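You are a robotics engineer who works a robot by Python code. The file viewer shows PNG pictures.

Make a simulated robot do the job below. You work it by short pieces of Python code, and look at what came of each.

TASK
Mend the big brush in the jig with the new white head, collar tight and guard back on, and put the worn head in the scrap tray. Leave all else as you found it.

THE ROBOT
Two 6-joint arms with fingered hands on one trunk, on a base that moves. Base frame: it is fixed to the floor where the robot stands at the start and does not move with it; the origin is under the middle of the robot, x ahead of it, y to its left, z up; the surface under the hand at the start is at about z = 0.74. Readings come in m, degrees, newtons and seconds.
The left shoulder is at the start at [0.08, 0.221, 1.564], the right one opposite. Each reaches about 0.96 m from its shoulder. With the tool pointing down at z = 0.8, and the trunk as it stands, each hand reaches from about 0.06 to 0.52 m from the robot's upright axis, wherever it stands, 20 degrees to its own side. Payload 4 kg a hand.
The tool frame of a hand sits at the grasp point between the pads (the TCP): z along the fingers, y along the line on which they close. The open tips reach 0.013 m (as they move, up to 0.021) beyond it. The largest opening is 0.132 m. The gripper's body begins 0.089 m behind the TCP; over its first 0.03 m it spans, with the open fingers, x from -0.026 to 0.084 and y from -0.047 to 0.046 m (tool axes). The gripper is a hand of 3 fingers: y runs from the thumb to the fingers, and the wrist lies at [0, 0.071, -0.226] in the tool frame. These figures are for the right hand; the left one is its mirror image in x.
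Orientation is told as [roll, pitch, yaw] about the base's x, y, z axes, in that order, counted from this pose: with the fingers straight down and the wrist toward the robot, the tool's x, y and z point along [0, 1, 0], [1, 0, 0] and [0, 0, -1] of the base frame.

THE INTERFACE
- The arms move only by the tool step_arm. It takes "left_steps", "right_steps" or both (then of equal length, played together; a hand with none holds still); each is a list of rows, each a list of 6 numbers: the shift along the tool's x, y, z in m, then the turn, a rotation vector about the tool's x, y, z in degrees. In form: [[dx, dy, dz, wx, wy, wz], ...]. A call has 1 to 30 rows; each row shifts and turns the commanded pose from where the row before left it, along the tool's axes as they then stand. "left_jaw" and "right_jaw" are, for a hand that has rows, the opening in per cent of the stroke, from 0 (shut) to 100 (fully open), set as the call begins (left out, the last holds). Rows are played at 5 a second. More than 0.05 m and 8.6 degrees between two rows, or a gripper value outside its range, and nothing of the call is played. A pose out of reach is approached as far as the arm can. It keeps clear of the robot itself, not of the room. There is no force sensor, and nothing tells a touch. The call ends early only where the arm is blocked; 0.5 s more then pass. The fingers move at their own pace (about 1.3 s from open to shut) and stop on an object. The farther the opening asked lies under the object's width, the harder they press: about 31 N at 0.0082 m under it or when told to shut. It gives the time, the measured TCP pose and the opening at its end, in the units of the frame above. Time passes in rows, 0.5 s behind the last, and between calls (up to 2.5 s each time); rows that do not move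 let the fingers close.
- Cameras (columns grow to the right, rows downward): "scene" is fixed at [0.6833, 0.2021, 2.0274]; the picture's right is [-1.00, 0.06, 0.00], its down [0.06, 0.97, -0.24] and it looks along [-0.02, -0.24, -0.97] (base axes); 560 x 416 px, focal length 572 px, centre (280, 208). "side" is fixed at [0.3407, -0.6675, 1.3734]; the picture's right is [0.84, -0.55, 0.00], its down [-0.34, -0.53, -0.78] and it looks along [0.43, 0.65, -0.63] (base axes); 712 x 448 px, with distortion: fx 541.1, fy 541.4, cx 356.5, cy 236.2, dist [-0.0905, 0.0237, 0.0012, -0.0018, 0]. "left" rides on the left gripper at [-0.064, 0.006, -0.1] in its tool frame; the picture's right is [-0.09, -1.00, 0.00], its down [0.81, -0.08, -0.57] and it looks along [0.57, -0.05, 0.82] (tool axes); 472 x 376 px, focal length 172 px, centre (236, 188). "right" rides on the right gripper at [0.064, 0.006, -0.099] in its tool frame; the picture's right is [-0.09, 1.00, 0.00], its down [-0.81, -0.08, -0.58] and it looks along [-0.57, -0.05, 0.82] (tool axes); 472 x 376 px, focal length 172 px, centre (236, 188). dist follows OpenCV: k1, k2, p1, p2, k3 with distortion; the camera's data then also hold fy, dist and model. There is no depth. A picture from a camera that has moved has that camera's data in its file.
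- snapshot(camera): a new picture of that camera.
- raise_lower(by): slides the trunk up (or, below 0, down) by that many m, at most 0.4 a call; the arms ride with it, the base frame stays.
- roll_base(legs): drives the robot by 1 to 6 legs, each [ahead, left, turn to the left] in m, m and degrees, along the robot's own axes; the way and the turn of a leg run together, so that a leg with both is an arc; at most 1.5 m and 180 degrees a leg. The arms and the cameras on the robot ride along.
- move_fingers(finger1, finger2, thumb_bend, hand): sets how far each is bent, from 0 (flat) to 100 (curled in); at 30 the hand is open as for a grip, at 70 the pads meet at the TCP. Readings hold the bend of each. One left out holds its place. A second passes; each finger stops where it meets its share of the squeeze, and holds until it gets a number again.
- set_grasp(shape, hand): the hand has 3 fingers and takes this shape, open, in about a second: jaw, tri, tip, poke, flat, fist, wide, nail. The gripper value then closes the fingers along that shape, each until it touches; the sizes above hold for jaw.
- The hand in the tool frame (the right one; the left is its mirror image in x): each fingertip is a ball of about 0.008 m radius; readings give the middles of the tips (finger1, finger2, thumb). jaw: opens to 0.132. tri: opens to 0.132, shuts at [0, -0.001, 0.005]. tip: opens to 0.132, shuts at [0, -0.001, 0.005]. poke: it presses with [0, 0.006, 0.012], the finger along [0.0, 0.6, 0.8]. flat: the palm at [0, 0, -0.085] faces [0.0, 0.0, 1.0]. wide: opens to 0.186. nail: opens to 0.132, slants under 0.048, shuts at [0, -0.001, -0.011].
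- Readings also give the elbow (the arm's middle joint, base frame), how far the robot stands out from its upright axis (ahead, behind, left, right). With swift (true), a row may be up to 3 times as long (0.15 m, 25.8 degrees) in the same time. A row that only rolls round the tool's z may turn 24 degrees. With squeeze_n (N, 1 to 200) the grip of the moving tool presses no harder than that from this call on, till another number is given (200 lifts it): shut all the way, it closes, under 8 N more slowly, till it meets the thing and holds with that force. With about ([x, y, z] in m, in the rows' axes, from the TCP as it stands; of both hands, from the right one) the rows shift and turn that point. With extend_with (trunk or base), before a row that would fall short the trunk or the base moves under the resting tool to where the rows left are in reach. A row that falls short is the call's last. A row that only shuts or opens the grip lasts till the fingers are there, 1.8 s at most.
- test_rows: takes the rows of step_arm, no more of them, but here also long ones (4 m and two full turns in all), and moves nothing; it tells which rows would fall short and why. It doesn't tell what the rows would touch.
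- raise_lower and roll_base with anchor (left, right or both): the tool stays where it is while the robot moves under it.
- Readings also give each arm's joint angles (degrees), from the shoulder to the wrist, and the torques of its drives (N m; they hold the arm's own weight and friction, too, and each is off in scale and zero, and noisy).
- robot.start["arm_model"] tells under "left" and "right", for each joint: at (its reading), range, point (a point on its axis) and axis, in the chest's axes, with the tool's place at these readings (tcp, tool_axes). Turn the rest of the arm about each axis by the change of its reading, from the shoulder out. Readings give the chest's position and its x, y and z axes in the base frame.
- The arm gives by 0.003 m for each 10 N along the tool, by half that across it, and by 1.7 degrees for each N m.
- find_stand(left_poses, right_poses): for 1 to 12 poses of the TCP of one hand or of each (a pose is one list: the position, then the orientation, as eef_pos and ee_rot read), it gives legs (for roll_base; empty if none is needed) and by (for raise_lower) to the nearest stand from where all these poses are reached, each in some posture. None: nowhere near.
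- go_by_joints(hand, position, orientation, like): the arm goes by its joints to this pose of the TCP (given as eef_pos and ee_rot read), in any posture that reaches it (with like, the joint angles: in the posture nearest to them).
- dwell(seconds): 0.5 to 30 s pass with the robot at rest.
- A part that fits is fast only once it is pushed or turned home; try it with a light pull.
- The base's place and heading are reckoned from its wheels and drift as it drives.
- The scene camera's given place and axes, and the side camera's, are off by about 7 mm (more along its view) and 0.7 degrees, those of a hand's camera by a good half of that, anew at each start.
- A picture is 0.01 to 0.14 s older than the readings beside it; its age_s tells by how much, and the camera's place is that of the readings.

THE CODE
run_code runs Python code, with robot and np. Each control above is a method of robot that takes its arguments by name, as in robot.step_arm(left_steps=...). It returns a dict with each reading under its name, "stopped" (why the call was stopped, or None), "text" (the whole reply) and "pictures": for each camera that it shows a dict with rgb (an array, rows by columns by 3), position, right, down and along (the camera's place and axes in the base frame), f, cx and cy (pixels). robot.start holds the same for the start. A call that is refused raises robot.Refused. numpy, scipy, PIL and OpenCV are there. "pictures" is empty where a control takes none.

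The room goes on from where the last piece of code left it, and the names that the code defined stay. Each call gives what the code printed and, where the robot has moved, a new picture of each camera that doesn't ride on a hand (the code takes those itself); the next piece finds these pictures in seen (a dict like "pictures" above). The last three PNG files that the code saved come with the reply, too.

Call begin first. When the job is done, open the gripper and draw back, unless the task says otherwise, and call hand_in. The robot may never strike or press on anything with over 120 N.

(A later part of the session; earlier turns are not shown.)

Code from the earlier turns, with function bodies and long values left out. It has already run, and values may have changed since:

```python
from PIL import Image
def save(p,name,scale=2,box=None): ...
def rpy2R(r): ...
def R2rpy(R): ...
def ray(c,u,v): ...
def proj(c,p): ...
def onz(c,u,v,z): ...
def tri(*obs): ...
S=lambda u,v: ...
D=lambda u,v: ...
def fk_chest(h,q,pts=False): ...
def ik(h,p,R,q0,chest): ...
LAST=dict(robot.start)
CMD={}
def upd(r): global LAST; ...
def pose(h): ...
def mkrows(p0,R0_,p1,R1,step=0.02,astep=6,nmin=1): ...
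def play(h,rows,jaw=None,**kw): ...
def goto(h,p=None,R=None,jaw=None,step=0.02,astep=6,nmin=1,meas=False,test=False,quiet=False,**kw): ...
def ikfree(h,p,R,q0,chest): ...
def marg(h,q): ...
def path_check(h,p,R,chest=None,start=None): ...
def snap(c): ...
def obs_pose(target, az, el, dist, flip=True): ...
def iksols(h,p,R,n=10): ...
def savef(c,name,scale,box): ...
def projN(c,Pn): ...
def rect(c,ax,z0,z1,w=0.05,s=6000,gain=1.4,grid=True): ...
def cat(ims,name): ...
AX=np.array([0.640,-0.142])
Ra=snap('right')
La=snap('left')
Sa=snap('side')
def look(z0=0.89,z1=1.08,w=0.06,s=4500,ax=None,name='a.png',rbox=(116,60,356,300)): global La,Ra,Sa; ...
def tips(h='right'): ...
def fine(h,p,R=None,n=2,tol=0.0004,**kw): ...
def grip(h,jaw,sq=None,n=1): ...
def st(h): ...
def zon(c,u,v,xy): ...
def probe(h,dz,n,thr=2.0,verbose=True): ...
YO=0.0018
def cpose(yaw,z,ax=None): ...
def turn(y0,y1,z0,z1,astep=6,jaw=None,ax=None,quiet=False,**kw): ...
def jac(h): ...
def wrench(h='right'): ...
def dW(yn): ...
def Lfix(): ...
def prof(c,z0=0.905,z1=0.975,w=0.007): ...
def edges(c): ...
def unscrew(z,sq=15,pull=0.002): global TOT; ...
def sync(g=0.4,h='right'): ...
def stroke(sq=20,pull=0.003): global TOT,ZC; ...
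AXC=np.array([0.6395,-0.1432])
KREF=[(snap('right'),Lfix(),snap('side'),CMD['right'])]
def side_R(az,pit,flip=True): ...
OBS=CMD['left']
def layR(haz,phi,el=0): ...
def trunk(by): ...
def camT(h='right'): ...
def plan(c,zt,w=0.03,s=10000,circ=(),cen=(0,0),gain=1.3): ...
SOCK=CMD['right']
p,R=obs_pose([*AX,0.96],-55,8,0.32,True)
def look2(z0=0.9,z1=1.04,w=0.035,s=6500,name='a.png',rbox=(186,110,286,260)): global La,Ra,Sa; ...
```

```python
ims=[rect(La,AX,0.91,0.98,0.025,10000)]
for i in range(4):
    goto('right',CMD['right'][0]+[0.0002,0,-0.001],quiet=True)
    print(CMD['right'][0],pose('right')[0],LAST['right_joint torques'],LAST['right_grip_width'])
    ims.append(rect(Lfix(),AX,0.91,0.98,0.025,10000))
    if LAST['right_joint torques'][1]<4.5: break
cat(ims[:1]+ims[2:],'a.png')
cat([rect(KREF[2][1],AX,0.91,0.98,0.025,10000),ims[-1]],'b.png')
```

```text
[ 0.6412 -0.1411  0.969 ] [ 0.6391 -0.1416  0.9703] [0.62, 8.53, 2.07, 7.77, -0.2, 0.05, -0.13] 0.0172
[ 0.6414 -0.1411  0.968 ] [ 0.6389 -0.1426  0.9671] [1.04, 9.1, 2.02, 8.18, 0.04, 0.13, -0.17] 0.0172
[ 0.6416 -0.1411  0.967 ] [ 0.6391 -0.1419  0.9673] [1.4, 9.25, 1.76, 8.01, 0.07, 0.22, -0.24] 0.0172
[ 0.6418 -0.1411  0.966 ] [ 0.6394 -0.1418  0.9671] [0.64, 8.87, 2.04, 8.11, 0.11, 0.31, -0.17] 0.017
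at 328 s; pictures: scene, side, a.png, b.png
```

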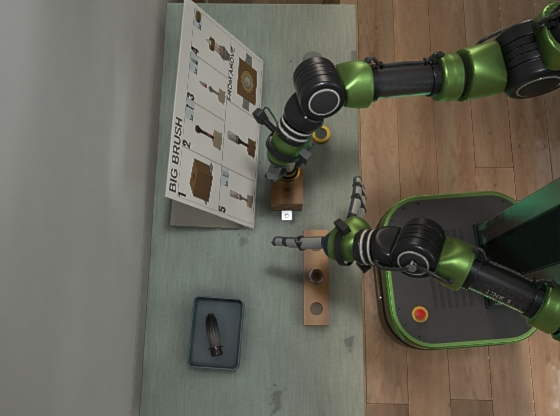

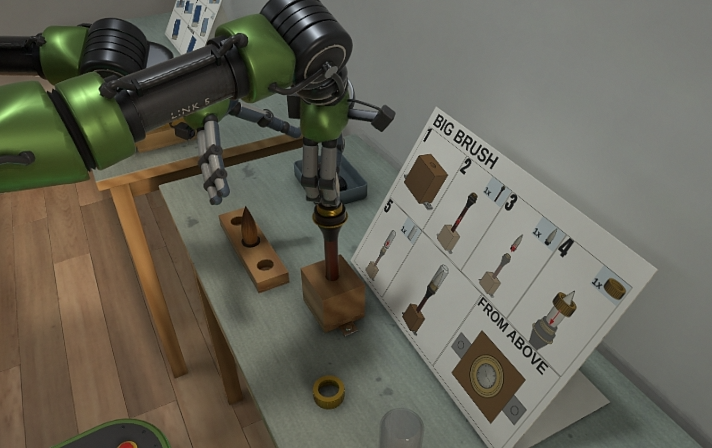

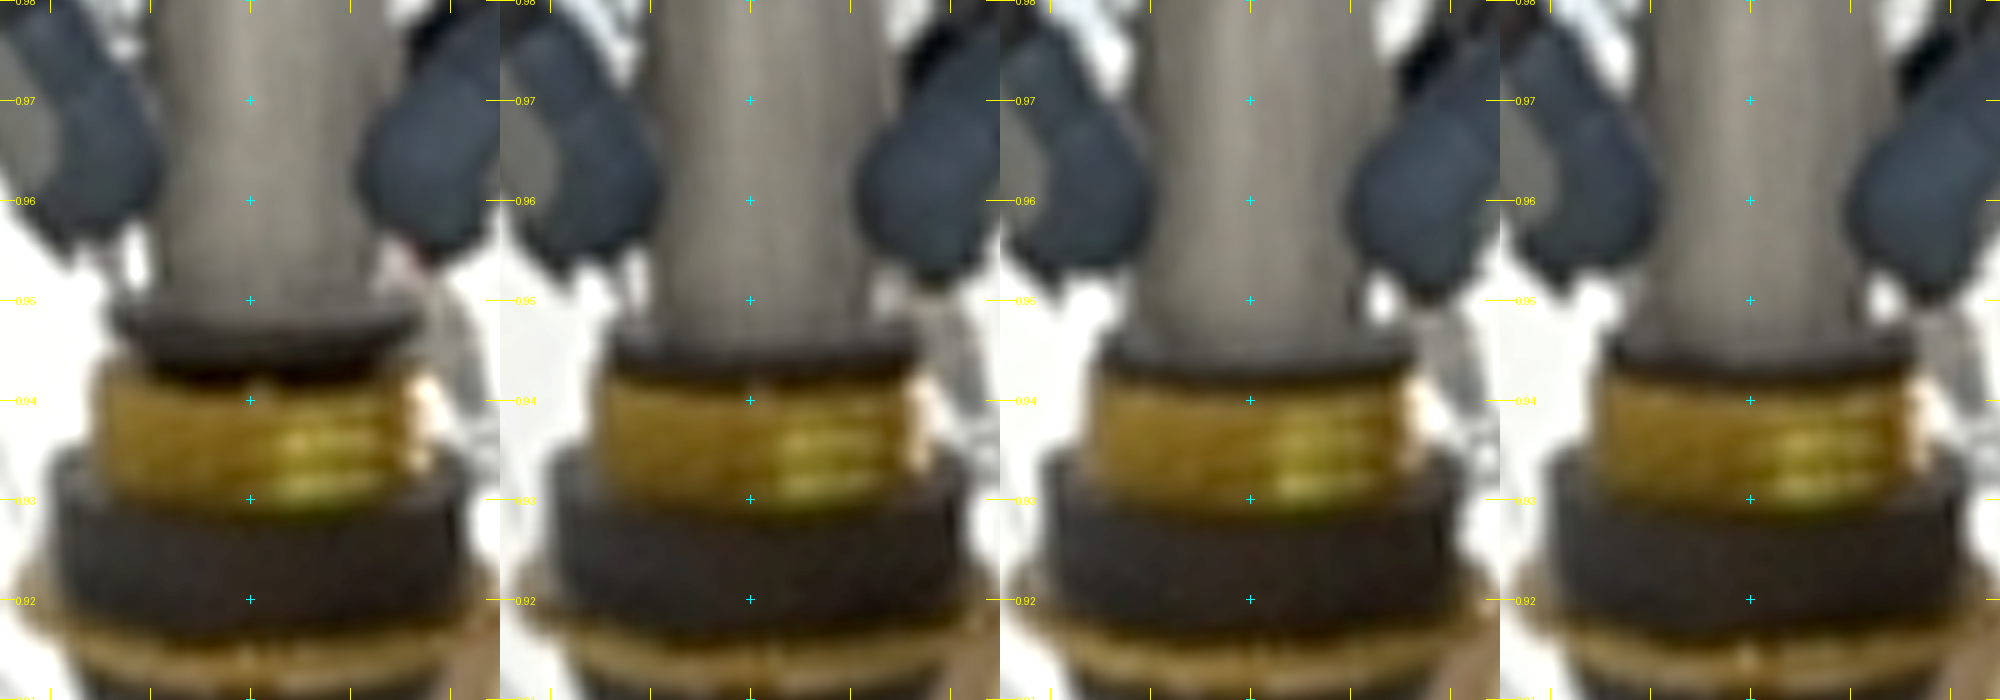

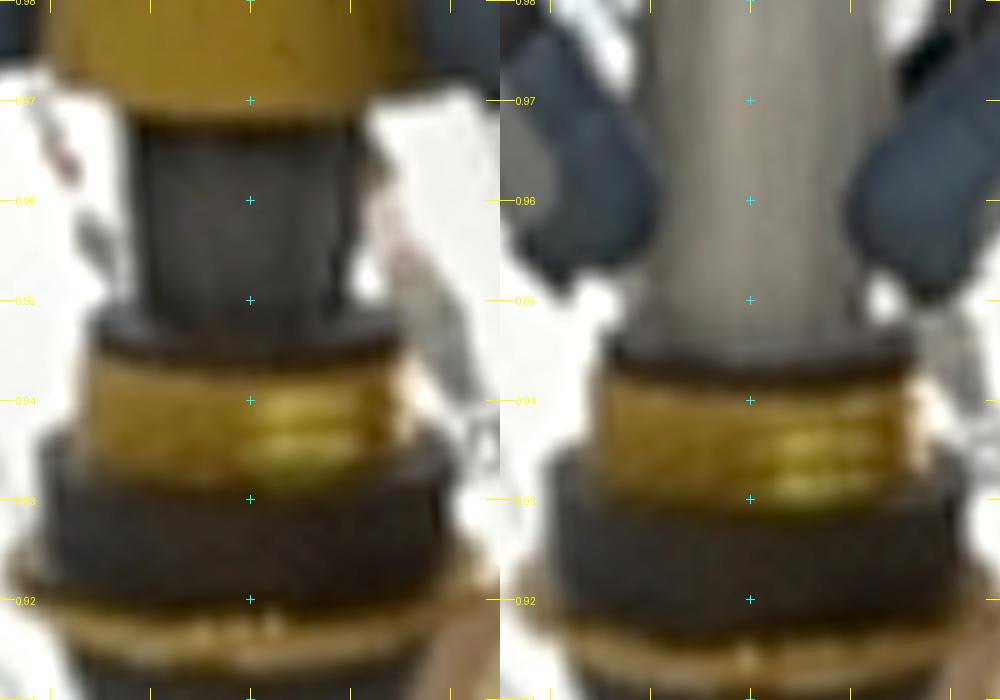

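```python
for i in range(3):
    goto('right',CMD['right'][0]+[0,0,-0.001],quiet=True)
    print(CMD['right'][0],pose('right')[0],LAST['right_joint torques'],LAST['right_grip_width'])
    if LAST['right_joint torques'][1]<5.5: break
goto('right',CMD['right'][0]+[0,0,0.0015],quiet=True)
grip('right',40)
goto('right',[*CMD['right'][0][:2],1.06],step=0.01);sync(0.4)
look2(0.9,1.04)
NEWSEAT=La
```

```text
[ 0.6418 -0.1411  0.965 ] [ 0.6399 -0.1403  0.9669] [1.04, 8.4, 2.01, 6.68, -0.16, 0.37, -0.27] 0.0176
[ 0.6418 -0.1411  0.964 ] [ 0.6399 -0.1403  0.9669] [0.56, 7.56, 2.1, 6.96, -0.16, 0.53, -0.26] 0.0176
[ 0.6418 -0.1411  0.963 ] [ 0.6399 -0.1404  0.9666] [1.4, 6.59, 1.93, 5.6, -0.3, 0.41, -0.41] 0.0177
right t 331.2 pos [ 0.6401 -0.1427  0.9644] rot [-0.1, -0.1, -135.0] w 0.0528 q [-4.0, 4.4, 0.0, 91.8, 27.4, -66.4, 134.6] err [-1.7 -1.6 -0.1] [-0.   0.1 -0. ] stop None
right t 333.7 pos [ 0.6403 -0.142   1.0581] rot [0.0, -0.1, -135.0] w 0.0529 q [-3.8, 6.4, 0.0, 105.2, 25.4, -80.2, 141.6] err [-1.5 -0.9 -1.9] [-0.1  0.1 -0. ] stop None
at 334 s; pictures: scene, side, a.png
```

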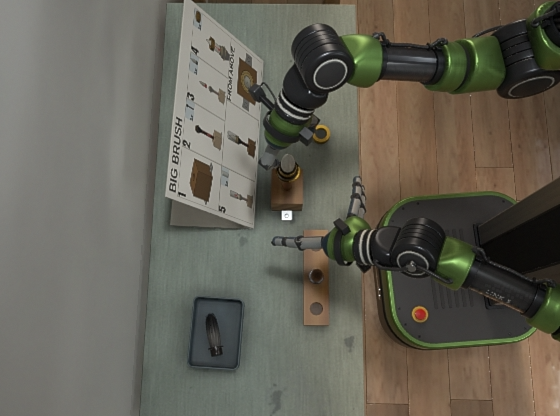

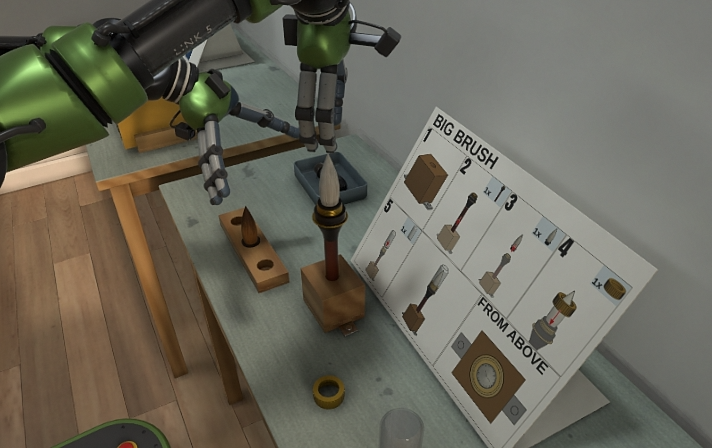

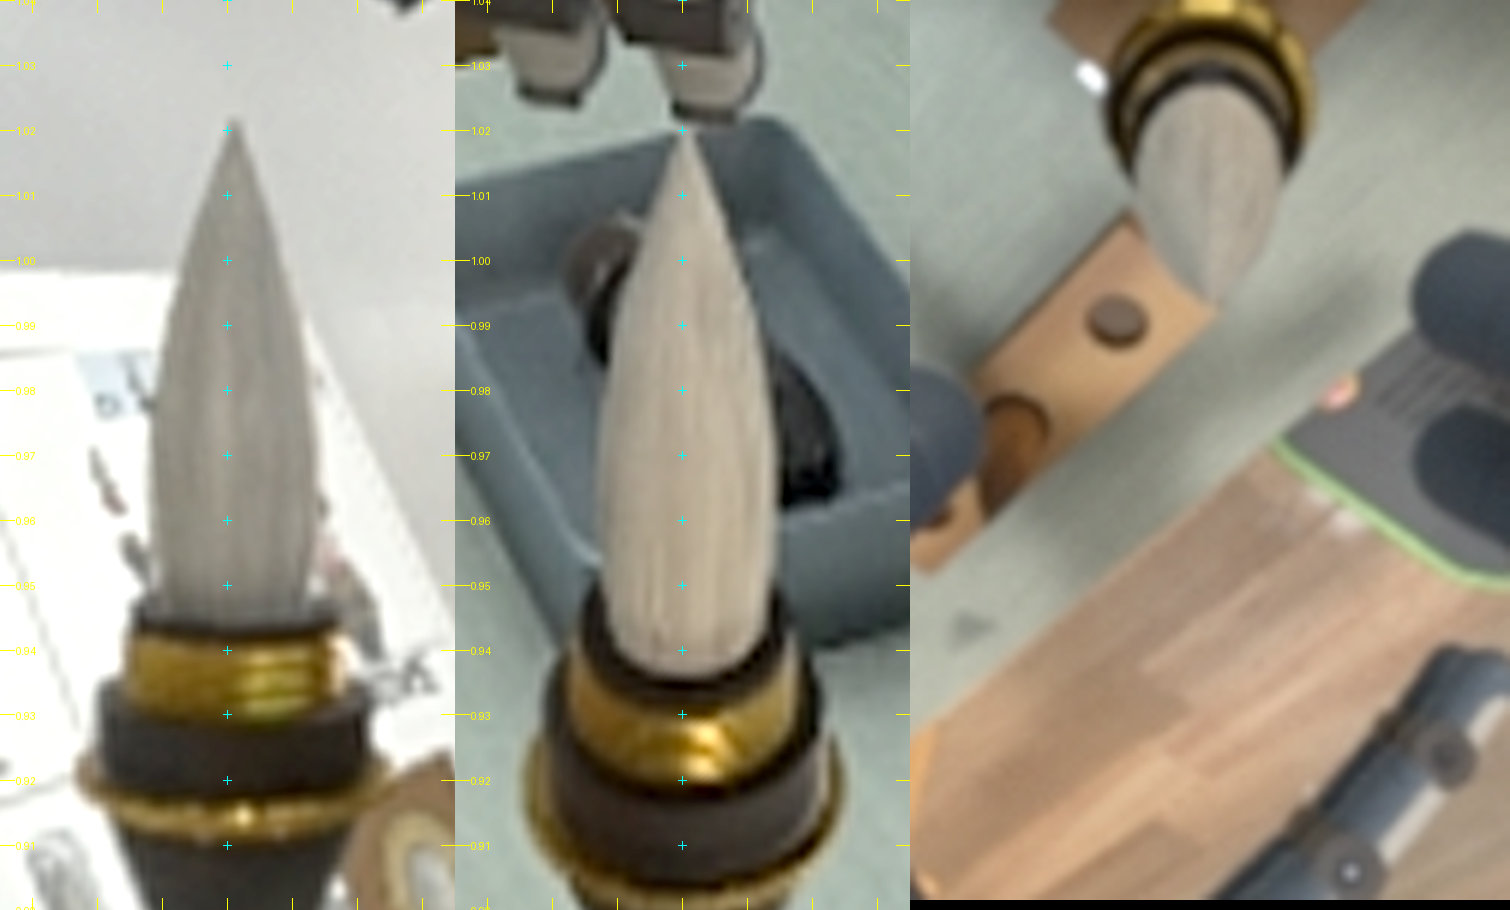

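```python
goto('right',[0.57,-0.26,1.04],[0,0,-120],jaw=45);sync(0.3)
goto('right',[0.549,-0.2805,0.85]);sync(0.3)
goto('right',[0.549,-0.2805,0.78],step=0.01);c1=snap('right')
goto('right',[0.549,-0.2805,0.756],step=0.005);c2=snap('right');print(LAST['right_joint torques'])
cat([plan(c1,0.78-0.7575,circ=(0.0205,0.0135),cen=(-0.0012,0.0017)),plan(c2,0.756-0.7575,circ=(0.0205,0.0135),cen=(-0.0012,0.0017))],'a.png')
```

```text
right t 335.8 pos [ 0.5692 -0.2596  1.0396] rot [0.1, 0.3, -120.5] w 0.0586 q [16.0, -1.2, 0.0, 110.9, 39.0, -95.8, 113.4] err [-0.8  0.4 -0.4] [ 0.2 -0.2 -0.5] stop None
right t 338.8 pos [ 0.5458 -0.2814  0.849 ] rot [0.1, 0.3, -119.9] w 0.0586 q [20.2, -1.7, 0.0, 79.2, 41.4, -74.0, 89.1] err [-3.2 -0.9 -1. ] [ 0.1 -0.2  0.2] stop None
right t 340.6 pos [ 0.5489 -0.2796  0.7797] rot [0.0, 0.3, -119.9] w 0.0586 q [19.9, 4.2, 0.0, 59.6, 45.1, -63.9, 79.3] err [-0.1  0.9 -0.3] [ 0.2 -0.   0.2] stop None
right t 342.1 pos [ 0.5503 -0.2796  0.7538] rot [0.0, 0.3, -119.9] w 0.0586 q [19.8, 7.4, 0.0, 50.4, 47.5, -59.7, 74.5] err [ 1.3  0.9 -2.2] [ 0.2 -0.   0.2] stop None
[1.15, 8.94, 1.98, 6.63, 0.43, -0.19, -0.14]
at 342 s; pictures: scene, side, a.png
```

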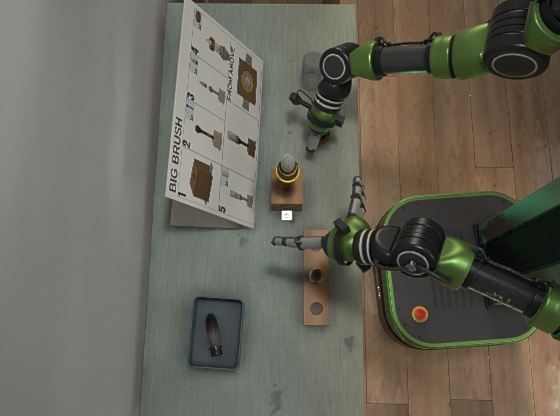

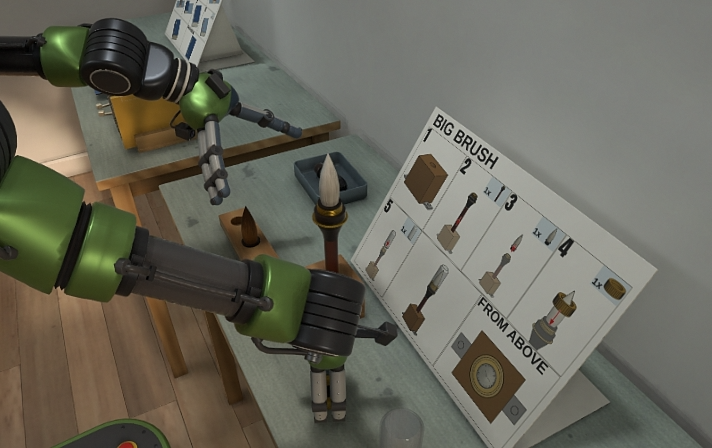

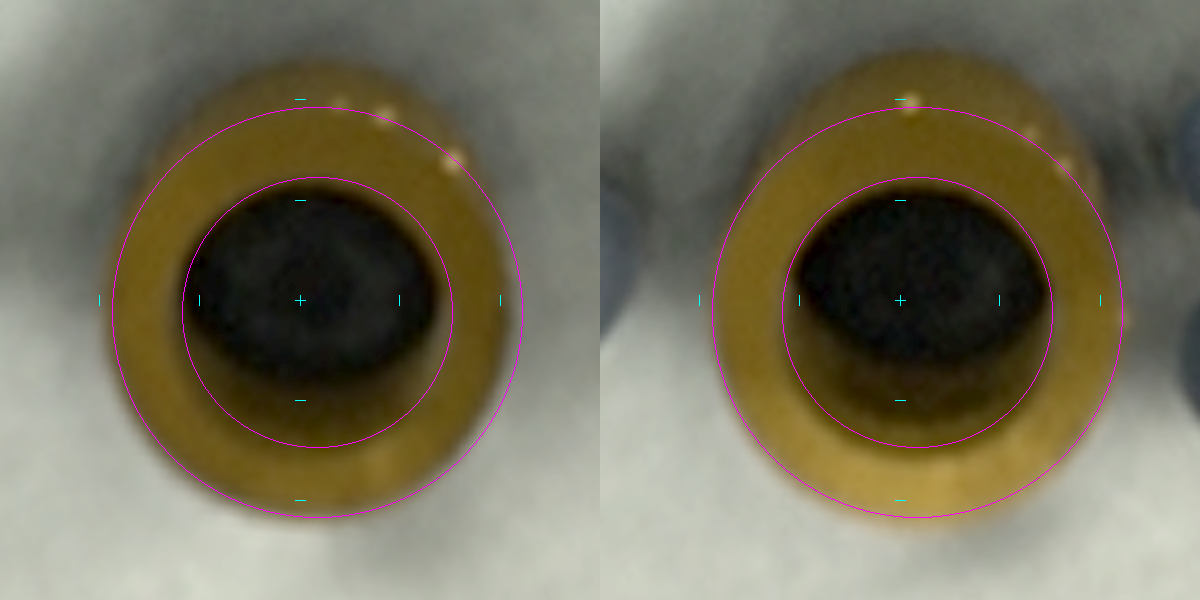

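```python
grip('right',0,20);tips();c1=snap('right')
goto('right',CMD['right'][0]+[0,0,0.02],step=0.005);c2=snap('right');tips()
goto('right',[0.55,-0.28,0.9]);
goto('right',[0.57,-0.26,1.06],[0,0,-120]);sync(0.3)
goto('right',*cpose(-120,1.06));sync(0.3)
goto('right',*cpose(-120,1.03),step=0.005)
look2(0.93,1.07,0.035,6500)
cat([plan(c,-0.0035,circ=(0.0205,0.0135),cen=(-0.0012,0.0017)) for c in (c1,c2,Ra)],'b.png')
```

```text
right t 343.7 pos [ 0.5505 -0.2796  0.7538] rot [0.0, 0.3, -119.9] w 0.035 q [19.8, 7.4, 0.0, 50.3, 47.4, -59.6, 74.5] err [ 1.5  0.9 -2.2] [ 0.2 -0.   0.2] stop None
tips [[0.012, 0.0255, 0.0055], [-0.0125, 0.0272, 0.0045], [0.0, -0.0252, 0.0034]] circle [ 0.5478 -0.2804] r 0.0193 z [0.7482 0.7492 0.7505] bend [60.0, 59.0, 60.0] tq [0.46, 8.15, 2.26, 6.75, 0.24, -0.28, -0.13]
right t 345.2 pos [ 0.549  -0.2804  0.7754] rot [0.0, 0.3, -119.9] w 0.0351 q [19.9, 4.5, 0.0, 58.3, 45.4, -63.2, 78.5] err [ 0.   0.1 -0.6] [ 0.2 -0.   0.2] stop None
tips [[0.012, 0.0255, 0.0055], [-0.0116, 0.0261, 0.0051], [0.0001, -0.0238, 0.0023]] circle [ 0.5475 -0.2823] r 0.0182 z [0.7698 0.7702 0.7732] bend [60.0, 59.0, 60.0] tq [0.77, 8.43, 2.3, 7.12, 0.34, -0.33, -0.07]
right t 347.0 pos [ 0.552  -0.2785  0.8998] rot [0.1, 0.3, -119.9] w 0.0351 q [19.7, -3.0, 0.0, 89.3, 40.1, -80.3, 95.4] err [ 2.   1.5 -0.2] [ 0.1 -0.1  0.2] stop None
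right t 349.3 pos [ 0.5715 -0.2573  1.0585] rot [-0.3, 0.0, -120.0] w 0.0351 q [15.2, 0.4, 0.0, 112.5, 39.0, -98.5, 115.9] err [ 1.5  2.7 -1.5] [ 0.1  0.3 -0. ] stop None
right t 351.3 pos [ 0.6391 -0.1414  1.0566] rot [0.1, 0.1, -119.9] w 0.0351 q [-2.4, 8.2, 0.0, 102.7, 32.8, -87.1, 127.8] err [-1.3  0.2 -3.4] [ 0.  -0.1  0.1] stop None
right t 352.9 pos [ 0.6422 -0.1419  1.0297] rot [0.1, 0.1, -119.9] w 0.0351 q [-2.4, 7.7, 0.0, 99.0, 33.1, -83.6, 125.5] err [ 1.8 -0.3 -0.3] [ 0.  -0.1  0.1] stop None
at 353 s; pictures: scene, side, a.png, b.png
```

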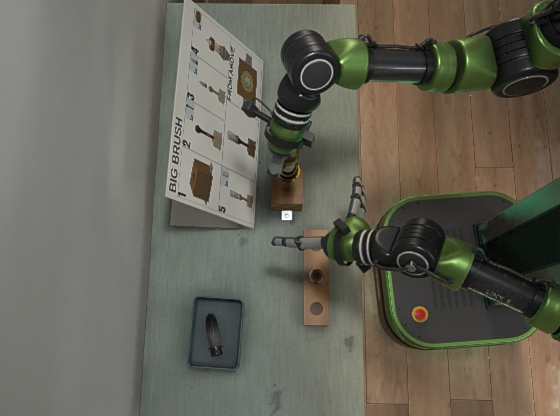

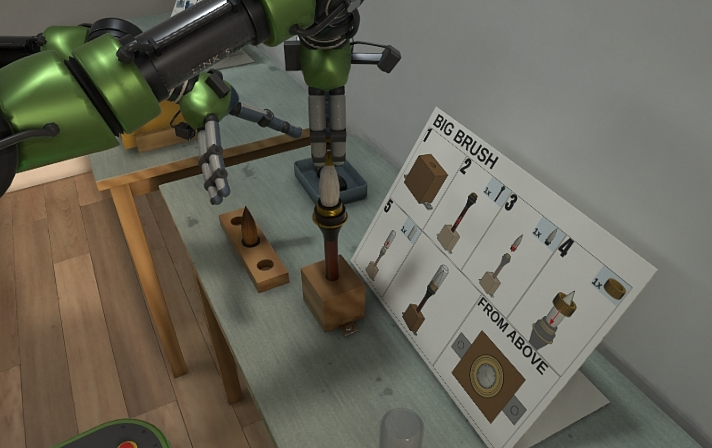

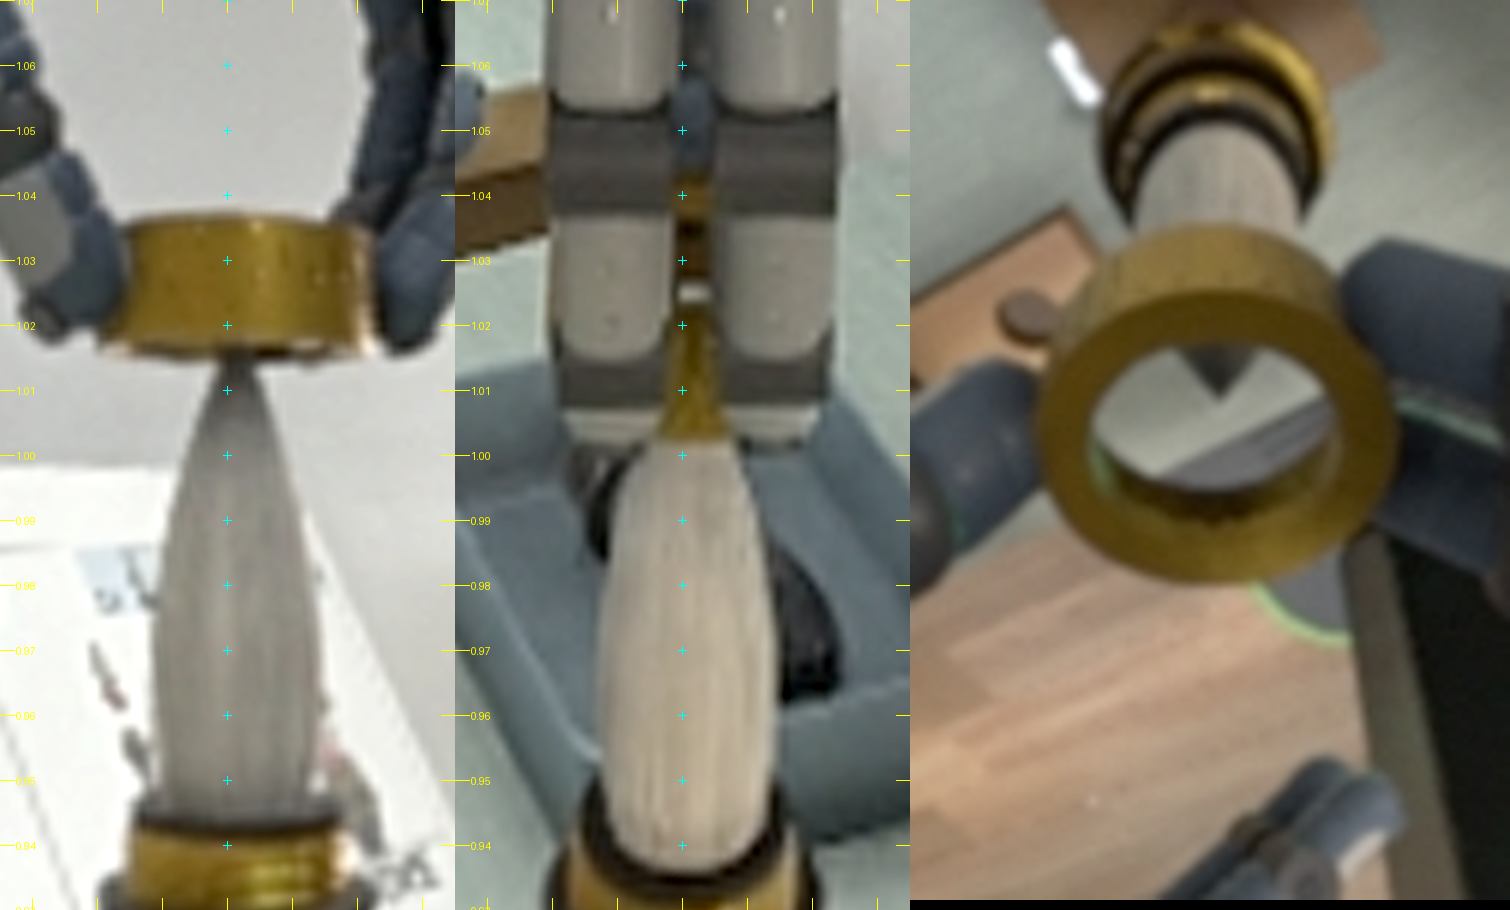

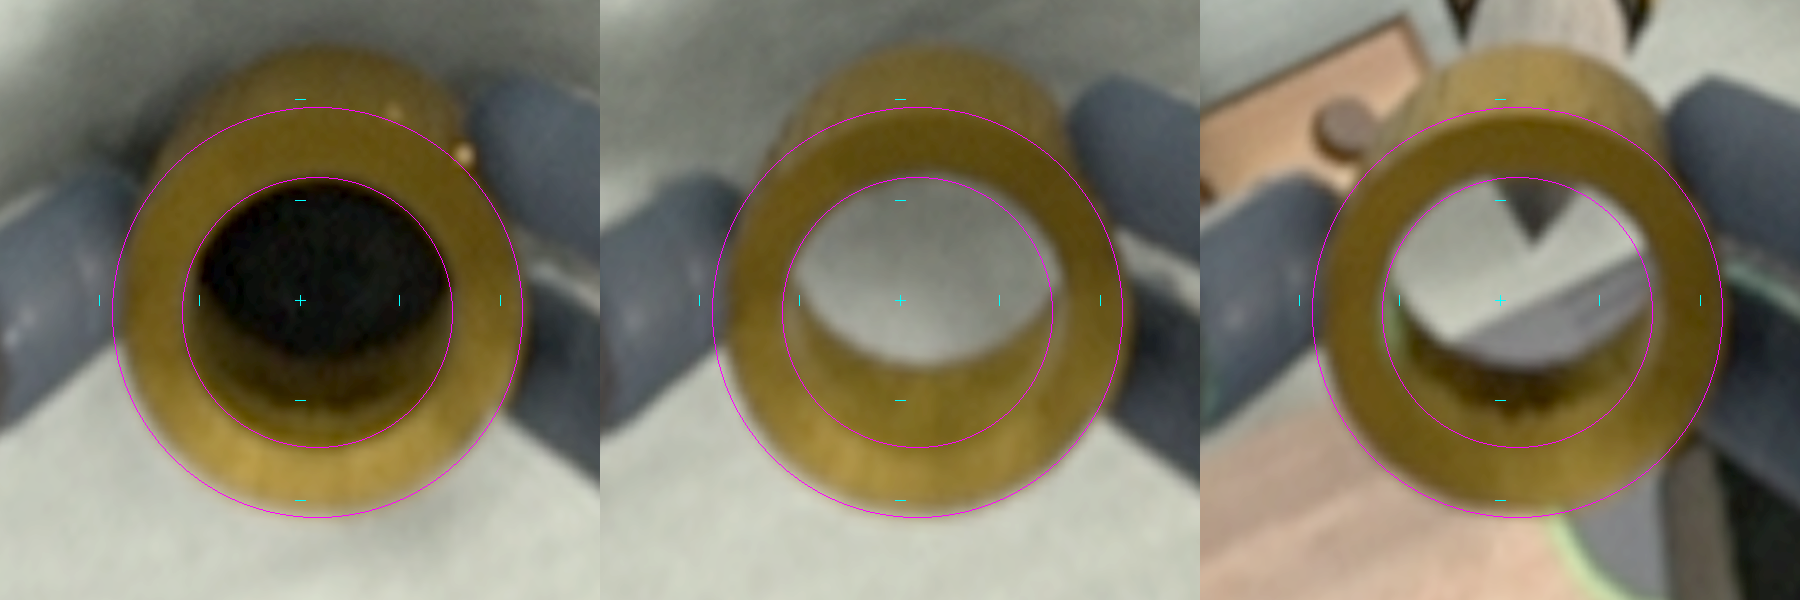

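```python
goto('right',CMD['right'][0]+[-0.0003,0.0004,-0.03],step=0.004)
look2(0.92,1.04,0.035,6500,name='b.png')
probe('right',-0.004,8,thr=2.0)
look2(0.9,1.04,0.035,6500)
```

```text
right t 354.9 pos [ 0.6416 -0.1423  1.0016] rot [0.1, 0.1, -119.9] w 0.035 q [-2.3, 7.1, 0.0, 94.8, 33.5, -79.6, 122.7] err [ 1.5 -1.1  1.6] [ 0.  -0.1  0.1] stop None
z 0.9960 meas [ 0.6424 -0.1411  0.9965] tq [ 0.05 10.64  2.42  8.69  0.32  0.21 -0.02] w 0.035
z 0.9920 meas [ 0.6417 -0.142   0.9913] tq [ 0.39 10.08  2.26  8.94  0.41  0.21 -0.15] w 0.035
z 0.9880 meas [ 0.6419 -0.1423  0.9886] tq [ 0.67 10.1   1.83  8.82  0.4   0.26 -0.16] w 0.035
z 0.9840 meas [ 0.6403 -0.1427  0.9841] tq [ 0.77 10.66  2.02  8.93  0.42  0.26 -0.16] w 0.035
z 0.9800 meas [ 0.6395 -0.1426  0.98  ] tq [ 0.51  9.92  1.98  8.48  0.44  0.23 -0.14] w 0.035
z 0.9760 meas [ 0.642  -0.141   0.9751] tq [ 0.31 10.6   2.26  8.86  0.35  0.19 -0.07] w 0.035
z 0.9720 meas [ 0.6409 -0.1415  0.9726] tq [ 1.4  10.2   1.98  8.94  0.45  0.2  -0.14] w 0.035
z 0.9680 meas [ 0.6405 -0.1425  0.9669] tq [ 0.75  9.89  2.56  9.29  0.42  0.2  -0.18] w 0.035
at 360 s; pictures: scene, side, b.png, a.png
```

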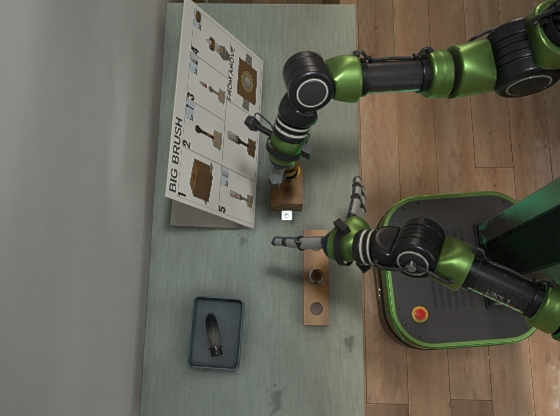

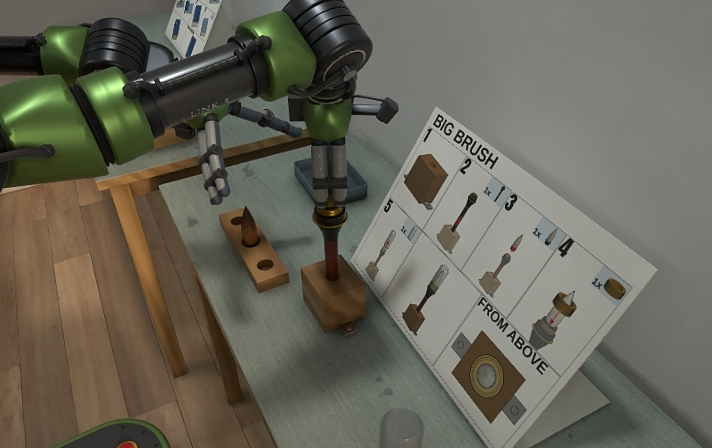

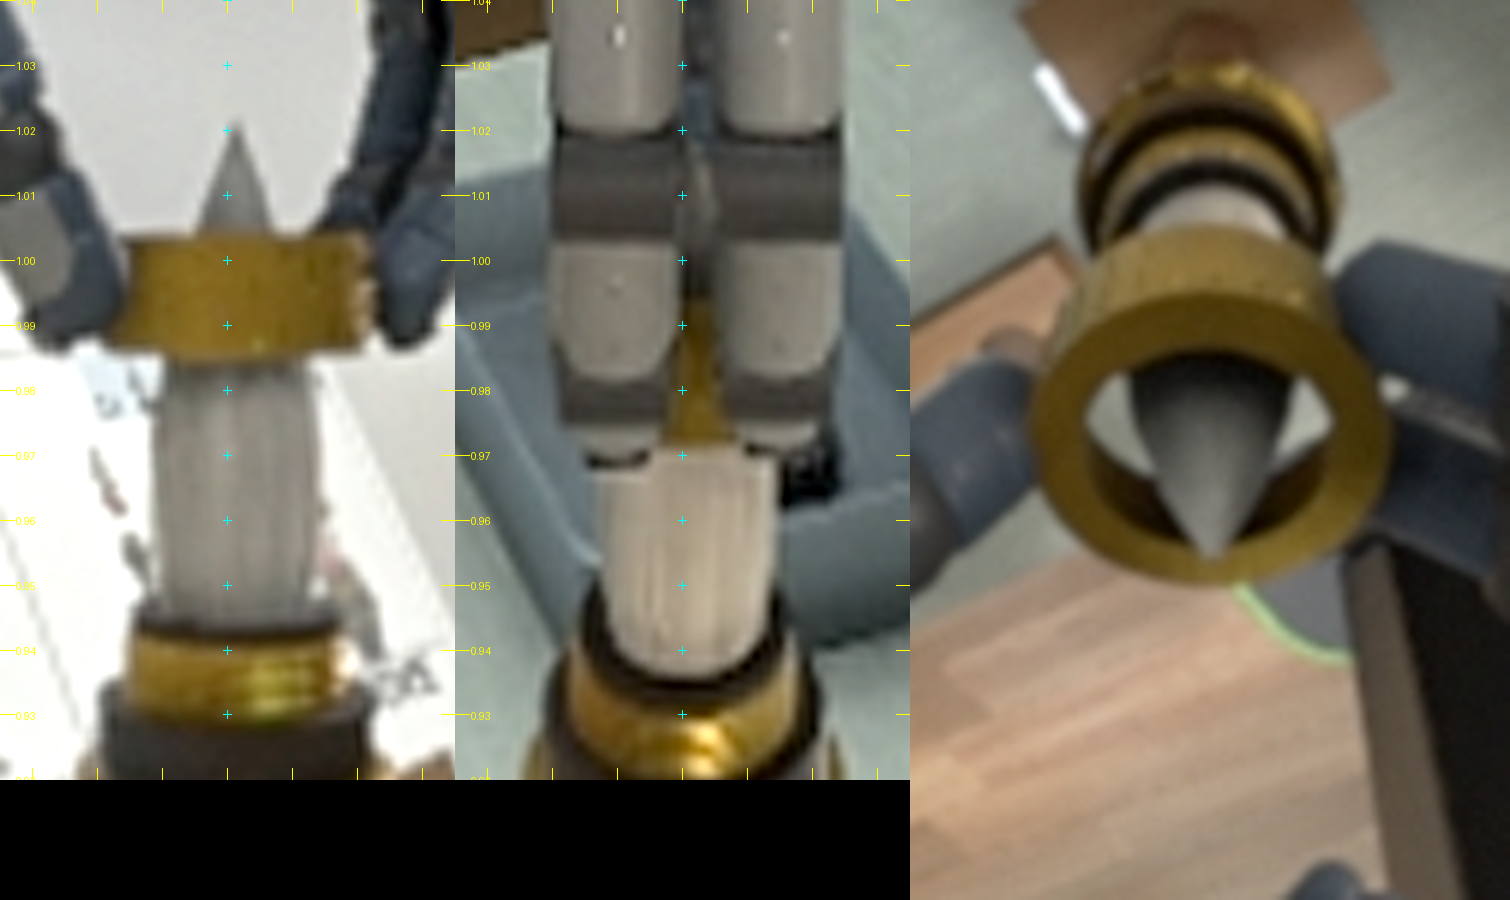

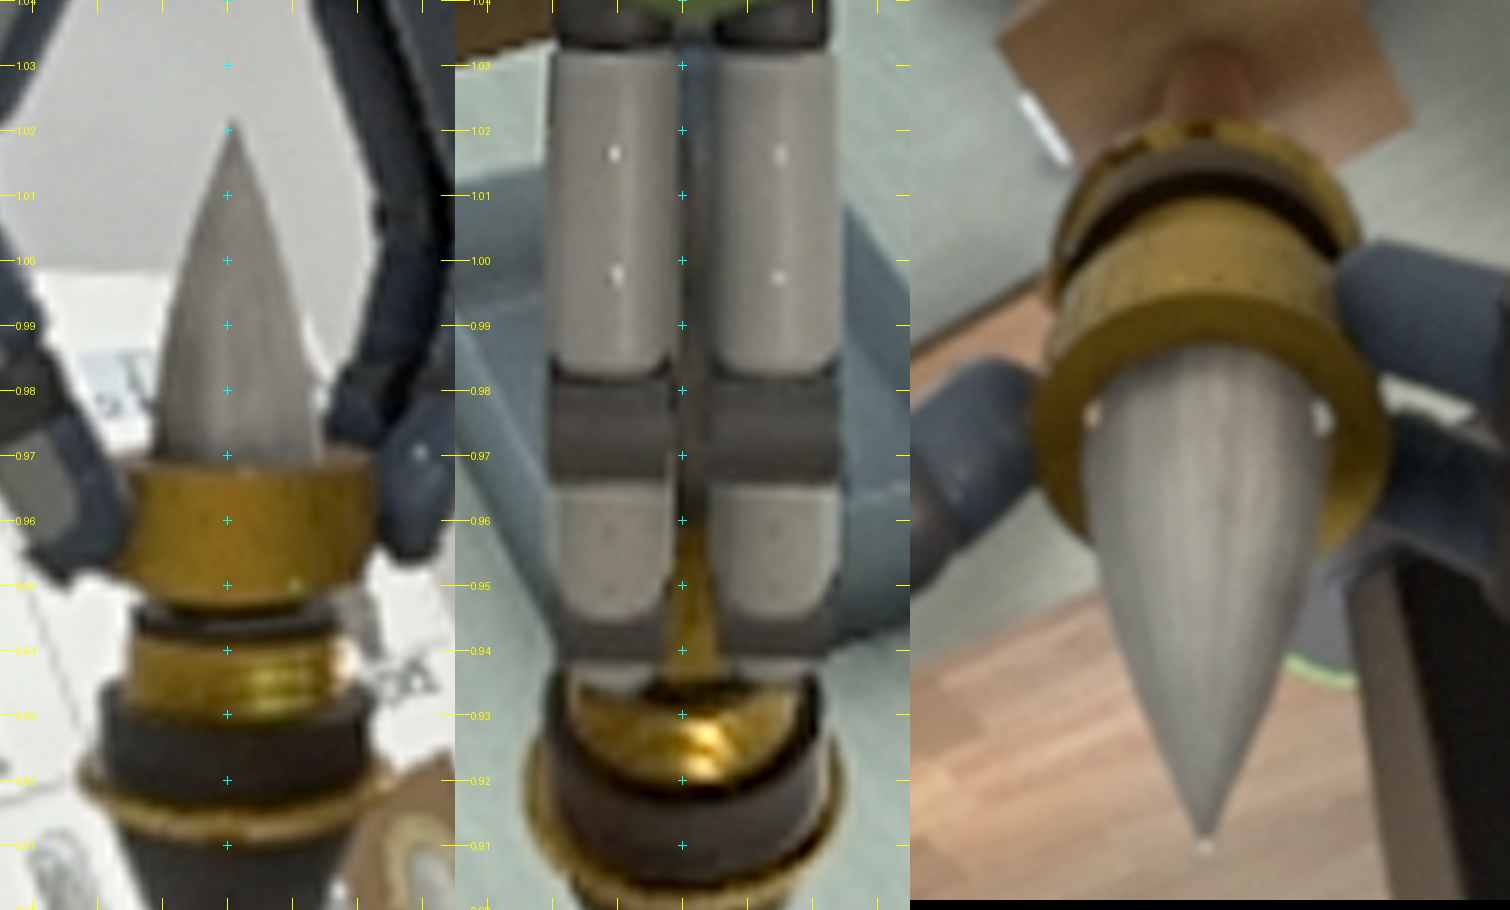

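```python
goto('right',CMD['right'][0]+[-0.0001,0.0007,-0.002],quiet=True)
probe('right',-0.0015,9,thr=2.2)
look2(0.9,1.04,0.035,6500);print(edges(La))
```

```text
z 0.9645 meas [ 0.6421 -0.1405  0.9646] tq [ 0.25 10.84  2.16  8.47  0.44  0.21 -0.13] w 0.035
z 0.9630 meas [ 0.6409 -0.1421  0.9631] tq [ 0.72 10.27  2.09  8.83  0.44  0.19 -0.15] w 0.035
z 0.9615 meas [ 0.6418 -0.1415  0.9621] tq [ 0.84 10.72  2.2   9.01  0.41  0.18 -0.17] w 0.035
z 0.9600 meas [ 0.6408 -0.142   0.96  ] tq [ 0.65 10.31  1.97  8.85  0.41  0.24 -0.16] w 0.035
z 0.9585 meas [ 0.6409 -0.1414  0.9589] tq [ 0.83 10.55  2.49  8.66  0.41  0.19 -0.16] w 0.035
z 0.9570 meas [ 0.6392 -0.1413  0.9567] tq [ 1.03 10.2   2.42  8.64  0.46  0.1  -0.12] w 0.035
z 0.9555 meas [ 0.6413 -0.1417  0.9559] tq [ 0.97 10.07  2.06  8.95  0.48  0.16 -0.19] w 0.035
z 0.9540 meas [ 0.6414 -0.1417  0.9556] tq [ 0.52  8.1   1.99  8.05  0.22  0.05 -0.19] w 0.035
[954.7 930.5 915.3 911.7]
at 365 s; pictures: scene, side, a.png
```

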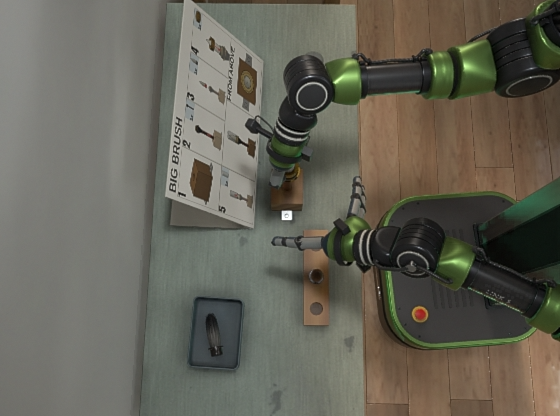

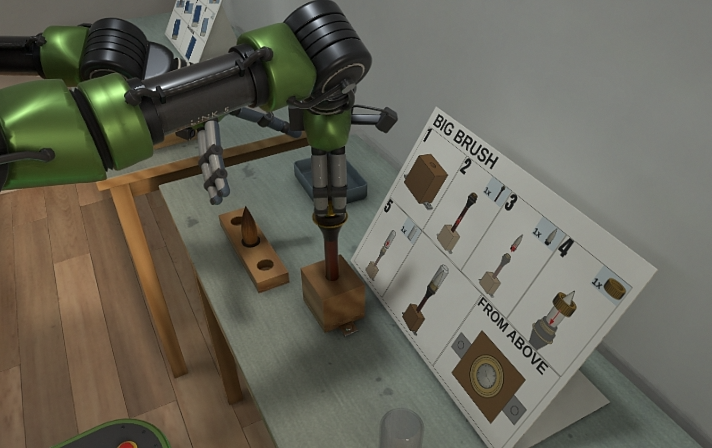

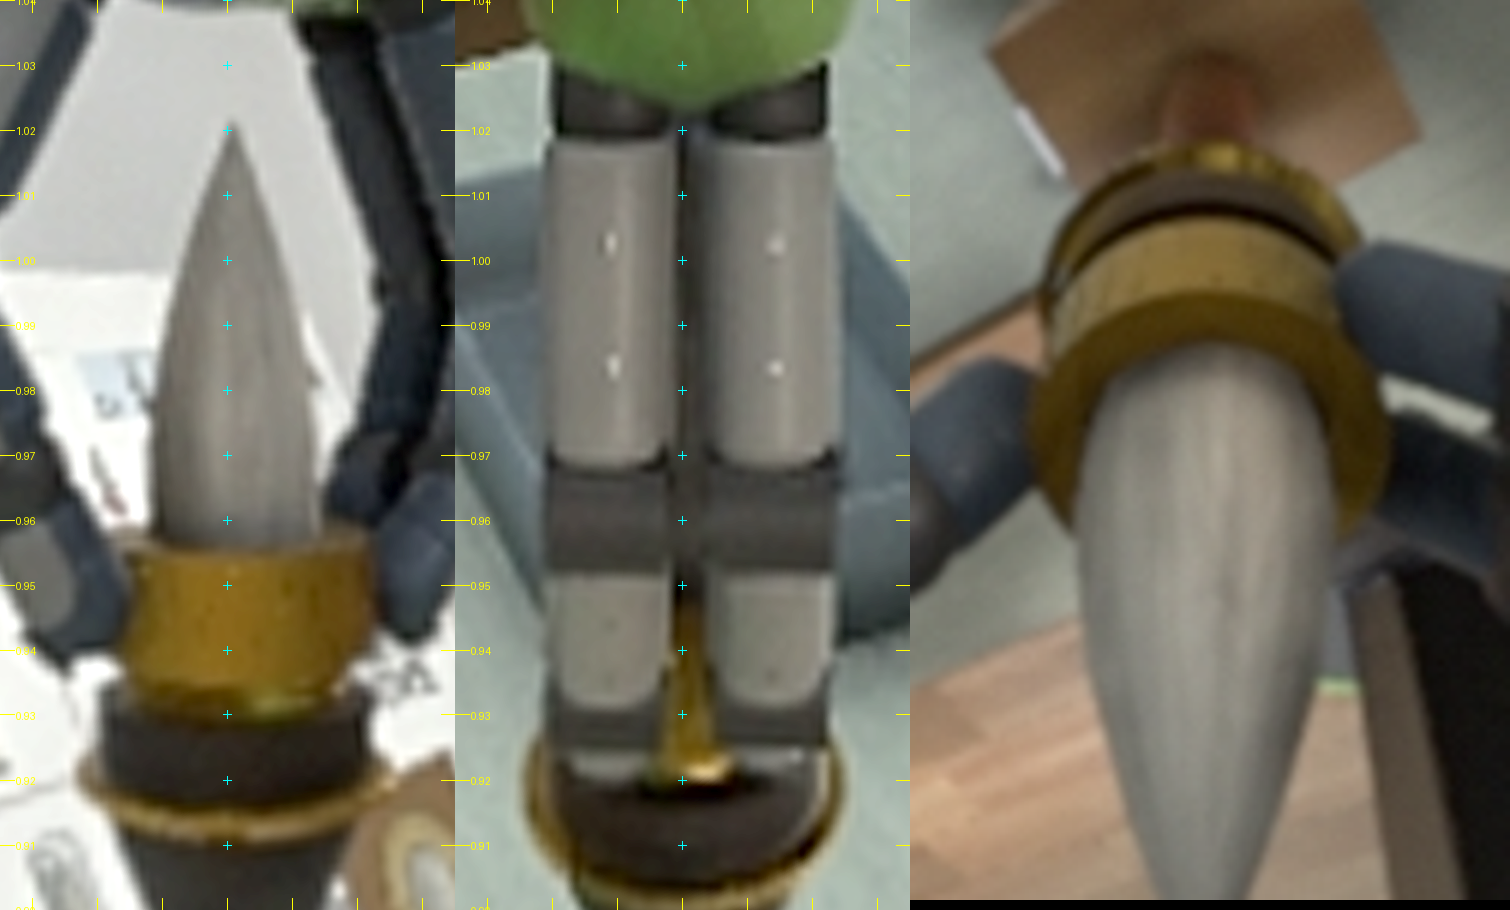

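```python
p,R=CMD['right'];print(p+YO*R[:,1],AXC)
AXC=(0.5*(p+YO*R[:,1])[:2]+0.5*AXC)
def hgt(c):
    e=edges(c);return round(float(e[0]-(e[-1]+e[-2])/2),1)
ZC=0.9540
turn(-120,-155,ZC,ZC-0.0003,astep=4);print(LAST['right_joint torques'],hgt(Lfix()))
ZC-=0.0003;TIN=35
grip('right',42);sync(0.3);print(hgt(Lfix()))
def screw(sq=20,push=0.0008,segs=(-155,)):
    global ZC,TIN
    turn(-155,-50,ZC,ZC,astep=10);sync(0.35)
    goto('right',*cpose(-50,ZC),quiet=True)
    grip('right',0,sq)
    y=-50;z=ZC
    for yn in segs:
        zn=ZC-push-0.0006*(-50-yn)/105
        turn(y,yn,z,zn,astep=5,quiet=True);y,z=yn,zn
        print('  ',yn,LAST['right_ee_rot'],LAST['right_joint torques'],LAST['right_grip_width'])
    TIN+=105;ZC-=0.0006
    grip('right',42);sync(0.3)
    c=Lfix();H2.append(c);print('TIN',TIN,hgt(c),edges(c))
H2=[]
screw();screw()
cat([rect(c,AX,0.9,1.0,0.04,6000) for c in H2],'b.png')
```

```text
[ 0.6391 -0.1421  0.954 ] [ 0.6395 -0.1432]
right t 367.3 pos [ 0.6405 -0.1431  0.9543] rot [0.0, 0.0, -155.4] w 0.0354 q [-6.9, 2.8, 0.0, 92.2, 13.6, -57.0, 158.7] err [-0.4 -1.2  0.6] [ 0.   0.  -0.4] stop None
[0.16, 6.87, 2.13, 8.26, 0.1, 0.1, -0.03] 40.8
right t 368.5 pos [ 0.6409 -0.1422  0.9539] rot [0.1, -0.1, -155.2] w 0.0552 q [-6.9, 2.7, 0.0, 92.1, 13.5, -56.9, 158.7] err [-0.  -0.3  0.2] [-0.1  0.  -0.2] stop None
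40.8
right t 371.4 pos [ 0.6382 -0.1403  0.9529] rot [-0.3, 0.2, -50.2] w 0.0548 q [-2.9, 20.0, 0.0, 69.2, 33.7, -112.3, 59.7] err [ 0.1  1.  -0.8] [-0.   0.4 -0.2] stop None
right t 374.1 pos [ 0.6397 -0.1421  0.9518] rot [0.0, -0.1, -50.0] w 0.0347 q [-2.8, 19.6, 0.0, 69.8, 33.4, -112.1, 59.5] err [ 1.6 -0.8 -1.9] [-0.1 -0.1 -0. ] stop None
   -155 [-0.1, -0.4, -155.1] [-0.08, 13.27, 2.3, 11.92, 0.39, 1.71, -0.01] 0.0345
right t 380.6 pos [ 0.642  -0.1423  0.9528] rot [0.1, 0.1, -154.9] w 0.0556 q [-7.1, 2.9, 0.0, 91.7, 13.6, -56.7, 158.4] err [ 1.1 -0.4  0.5] [-0.  -0.1  0.1] stop None
TIN 140 40.3 [953.8 930.8 915.4 911.6]
right t 383.3 pos [ 0.6383 -0.1424  0.9511] rot [-0.3, 0.3, -50.1] w 0.0556 q [-2.7, 20.0, 0.0, 69.1, 33.6, -112.3, 59.2] err [ 0.2 -1.1 -2. ] [ 0.   0.4 -0.1] stop None
right t 386.4 pos [ 0.6392 -0.1416  0.9535] rot [0.1, -0.1, -50.1] w 0.0357 q [-2.8, 19.6, 0.0, 69.7, 33.5, -112.1, 59.3] err [ 1.1 -0.3  0.4] [-0.  -0.1 -0.1] stop None
   -155 [0.0, 0.0, -154.9] [1.21, 11.39, 2.02, 9.43, 0.03, 1.19, -0.24] 0.0351
right t 392.5 pos [ 0.6431 -0.142   0.9529] rot [0.1, 0.1, -154.8] w 0.055 q [-7.0, 2.8, 0.0, 91.8, 13.9, -56.6, 158.1] err [ 2.2 -0.1  1.2] [-0.  -0.1  0.2] stop None
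TIN 245 39.6 [953.  930.7 915.3 911.5]
at 393 s; pictures: scene, side, b.png
```

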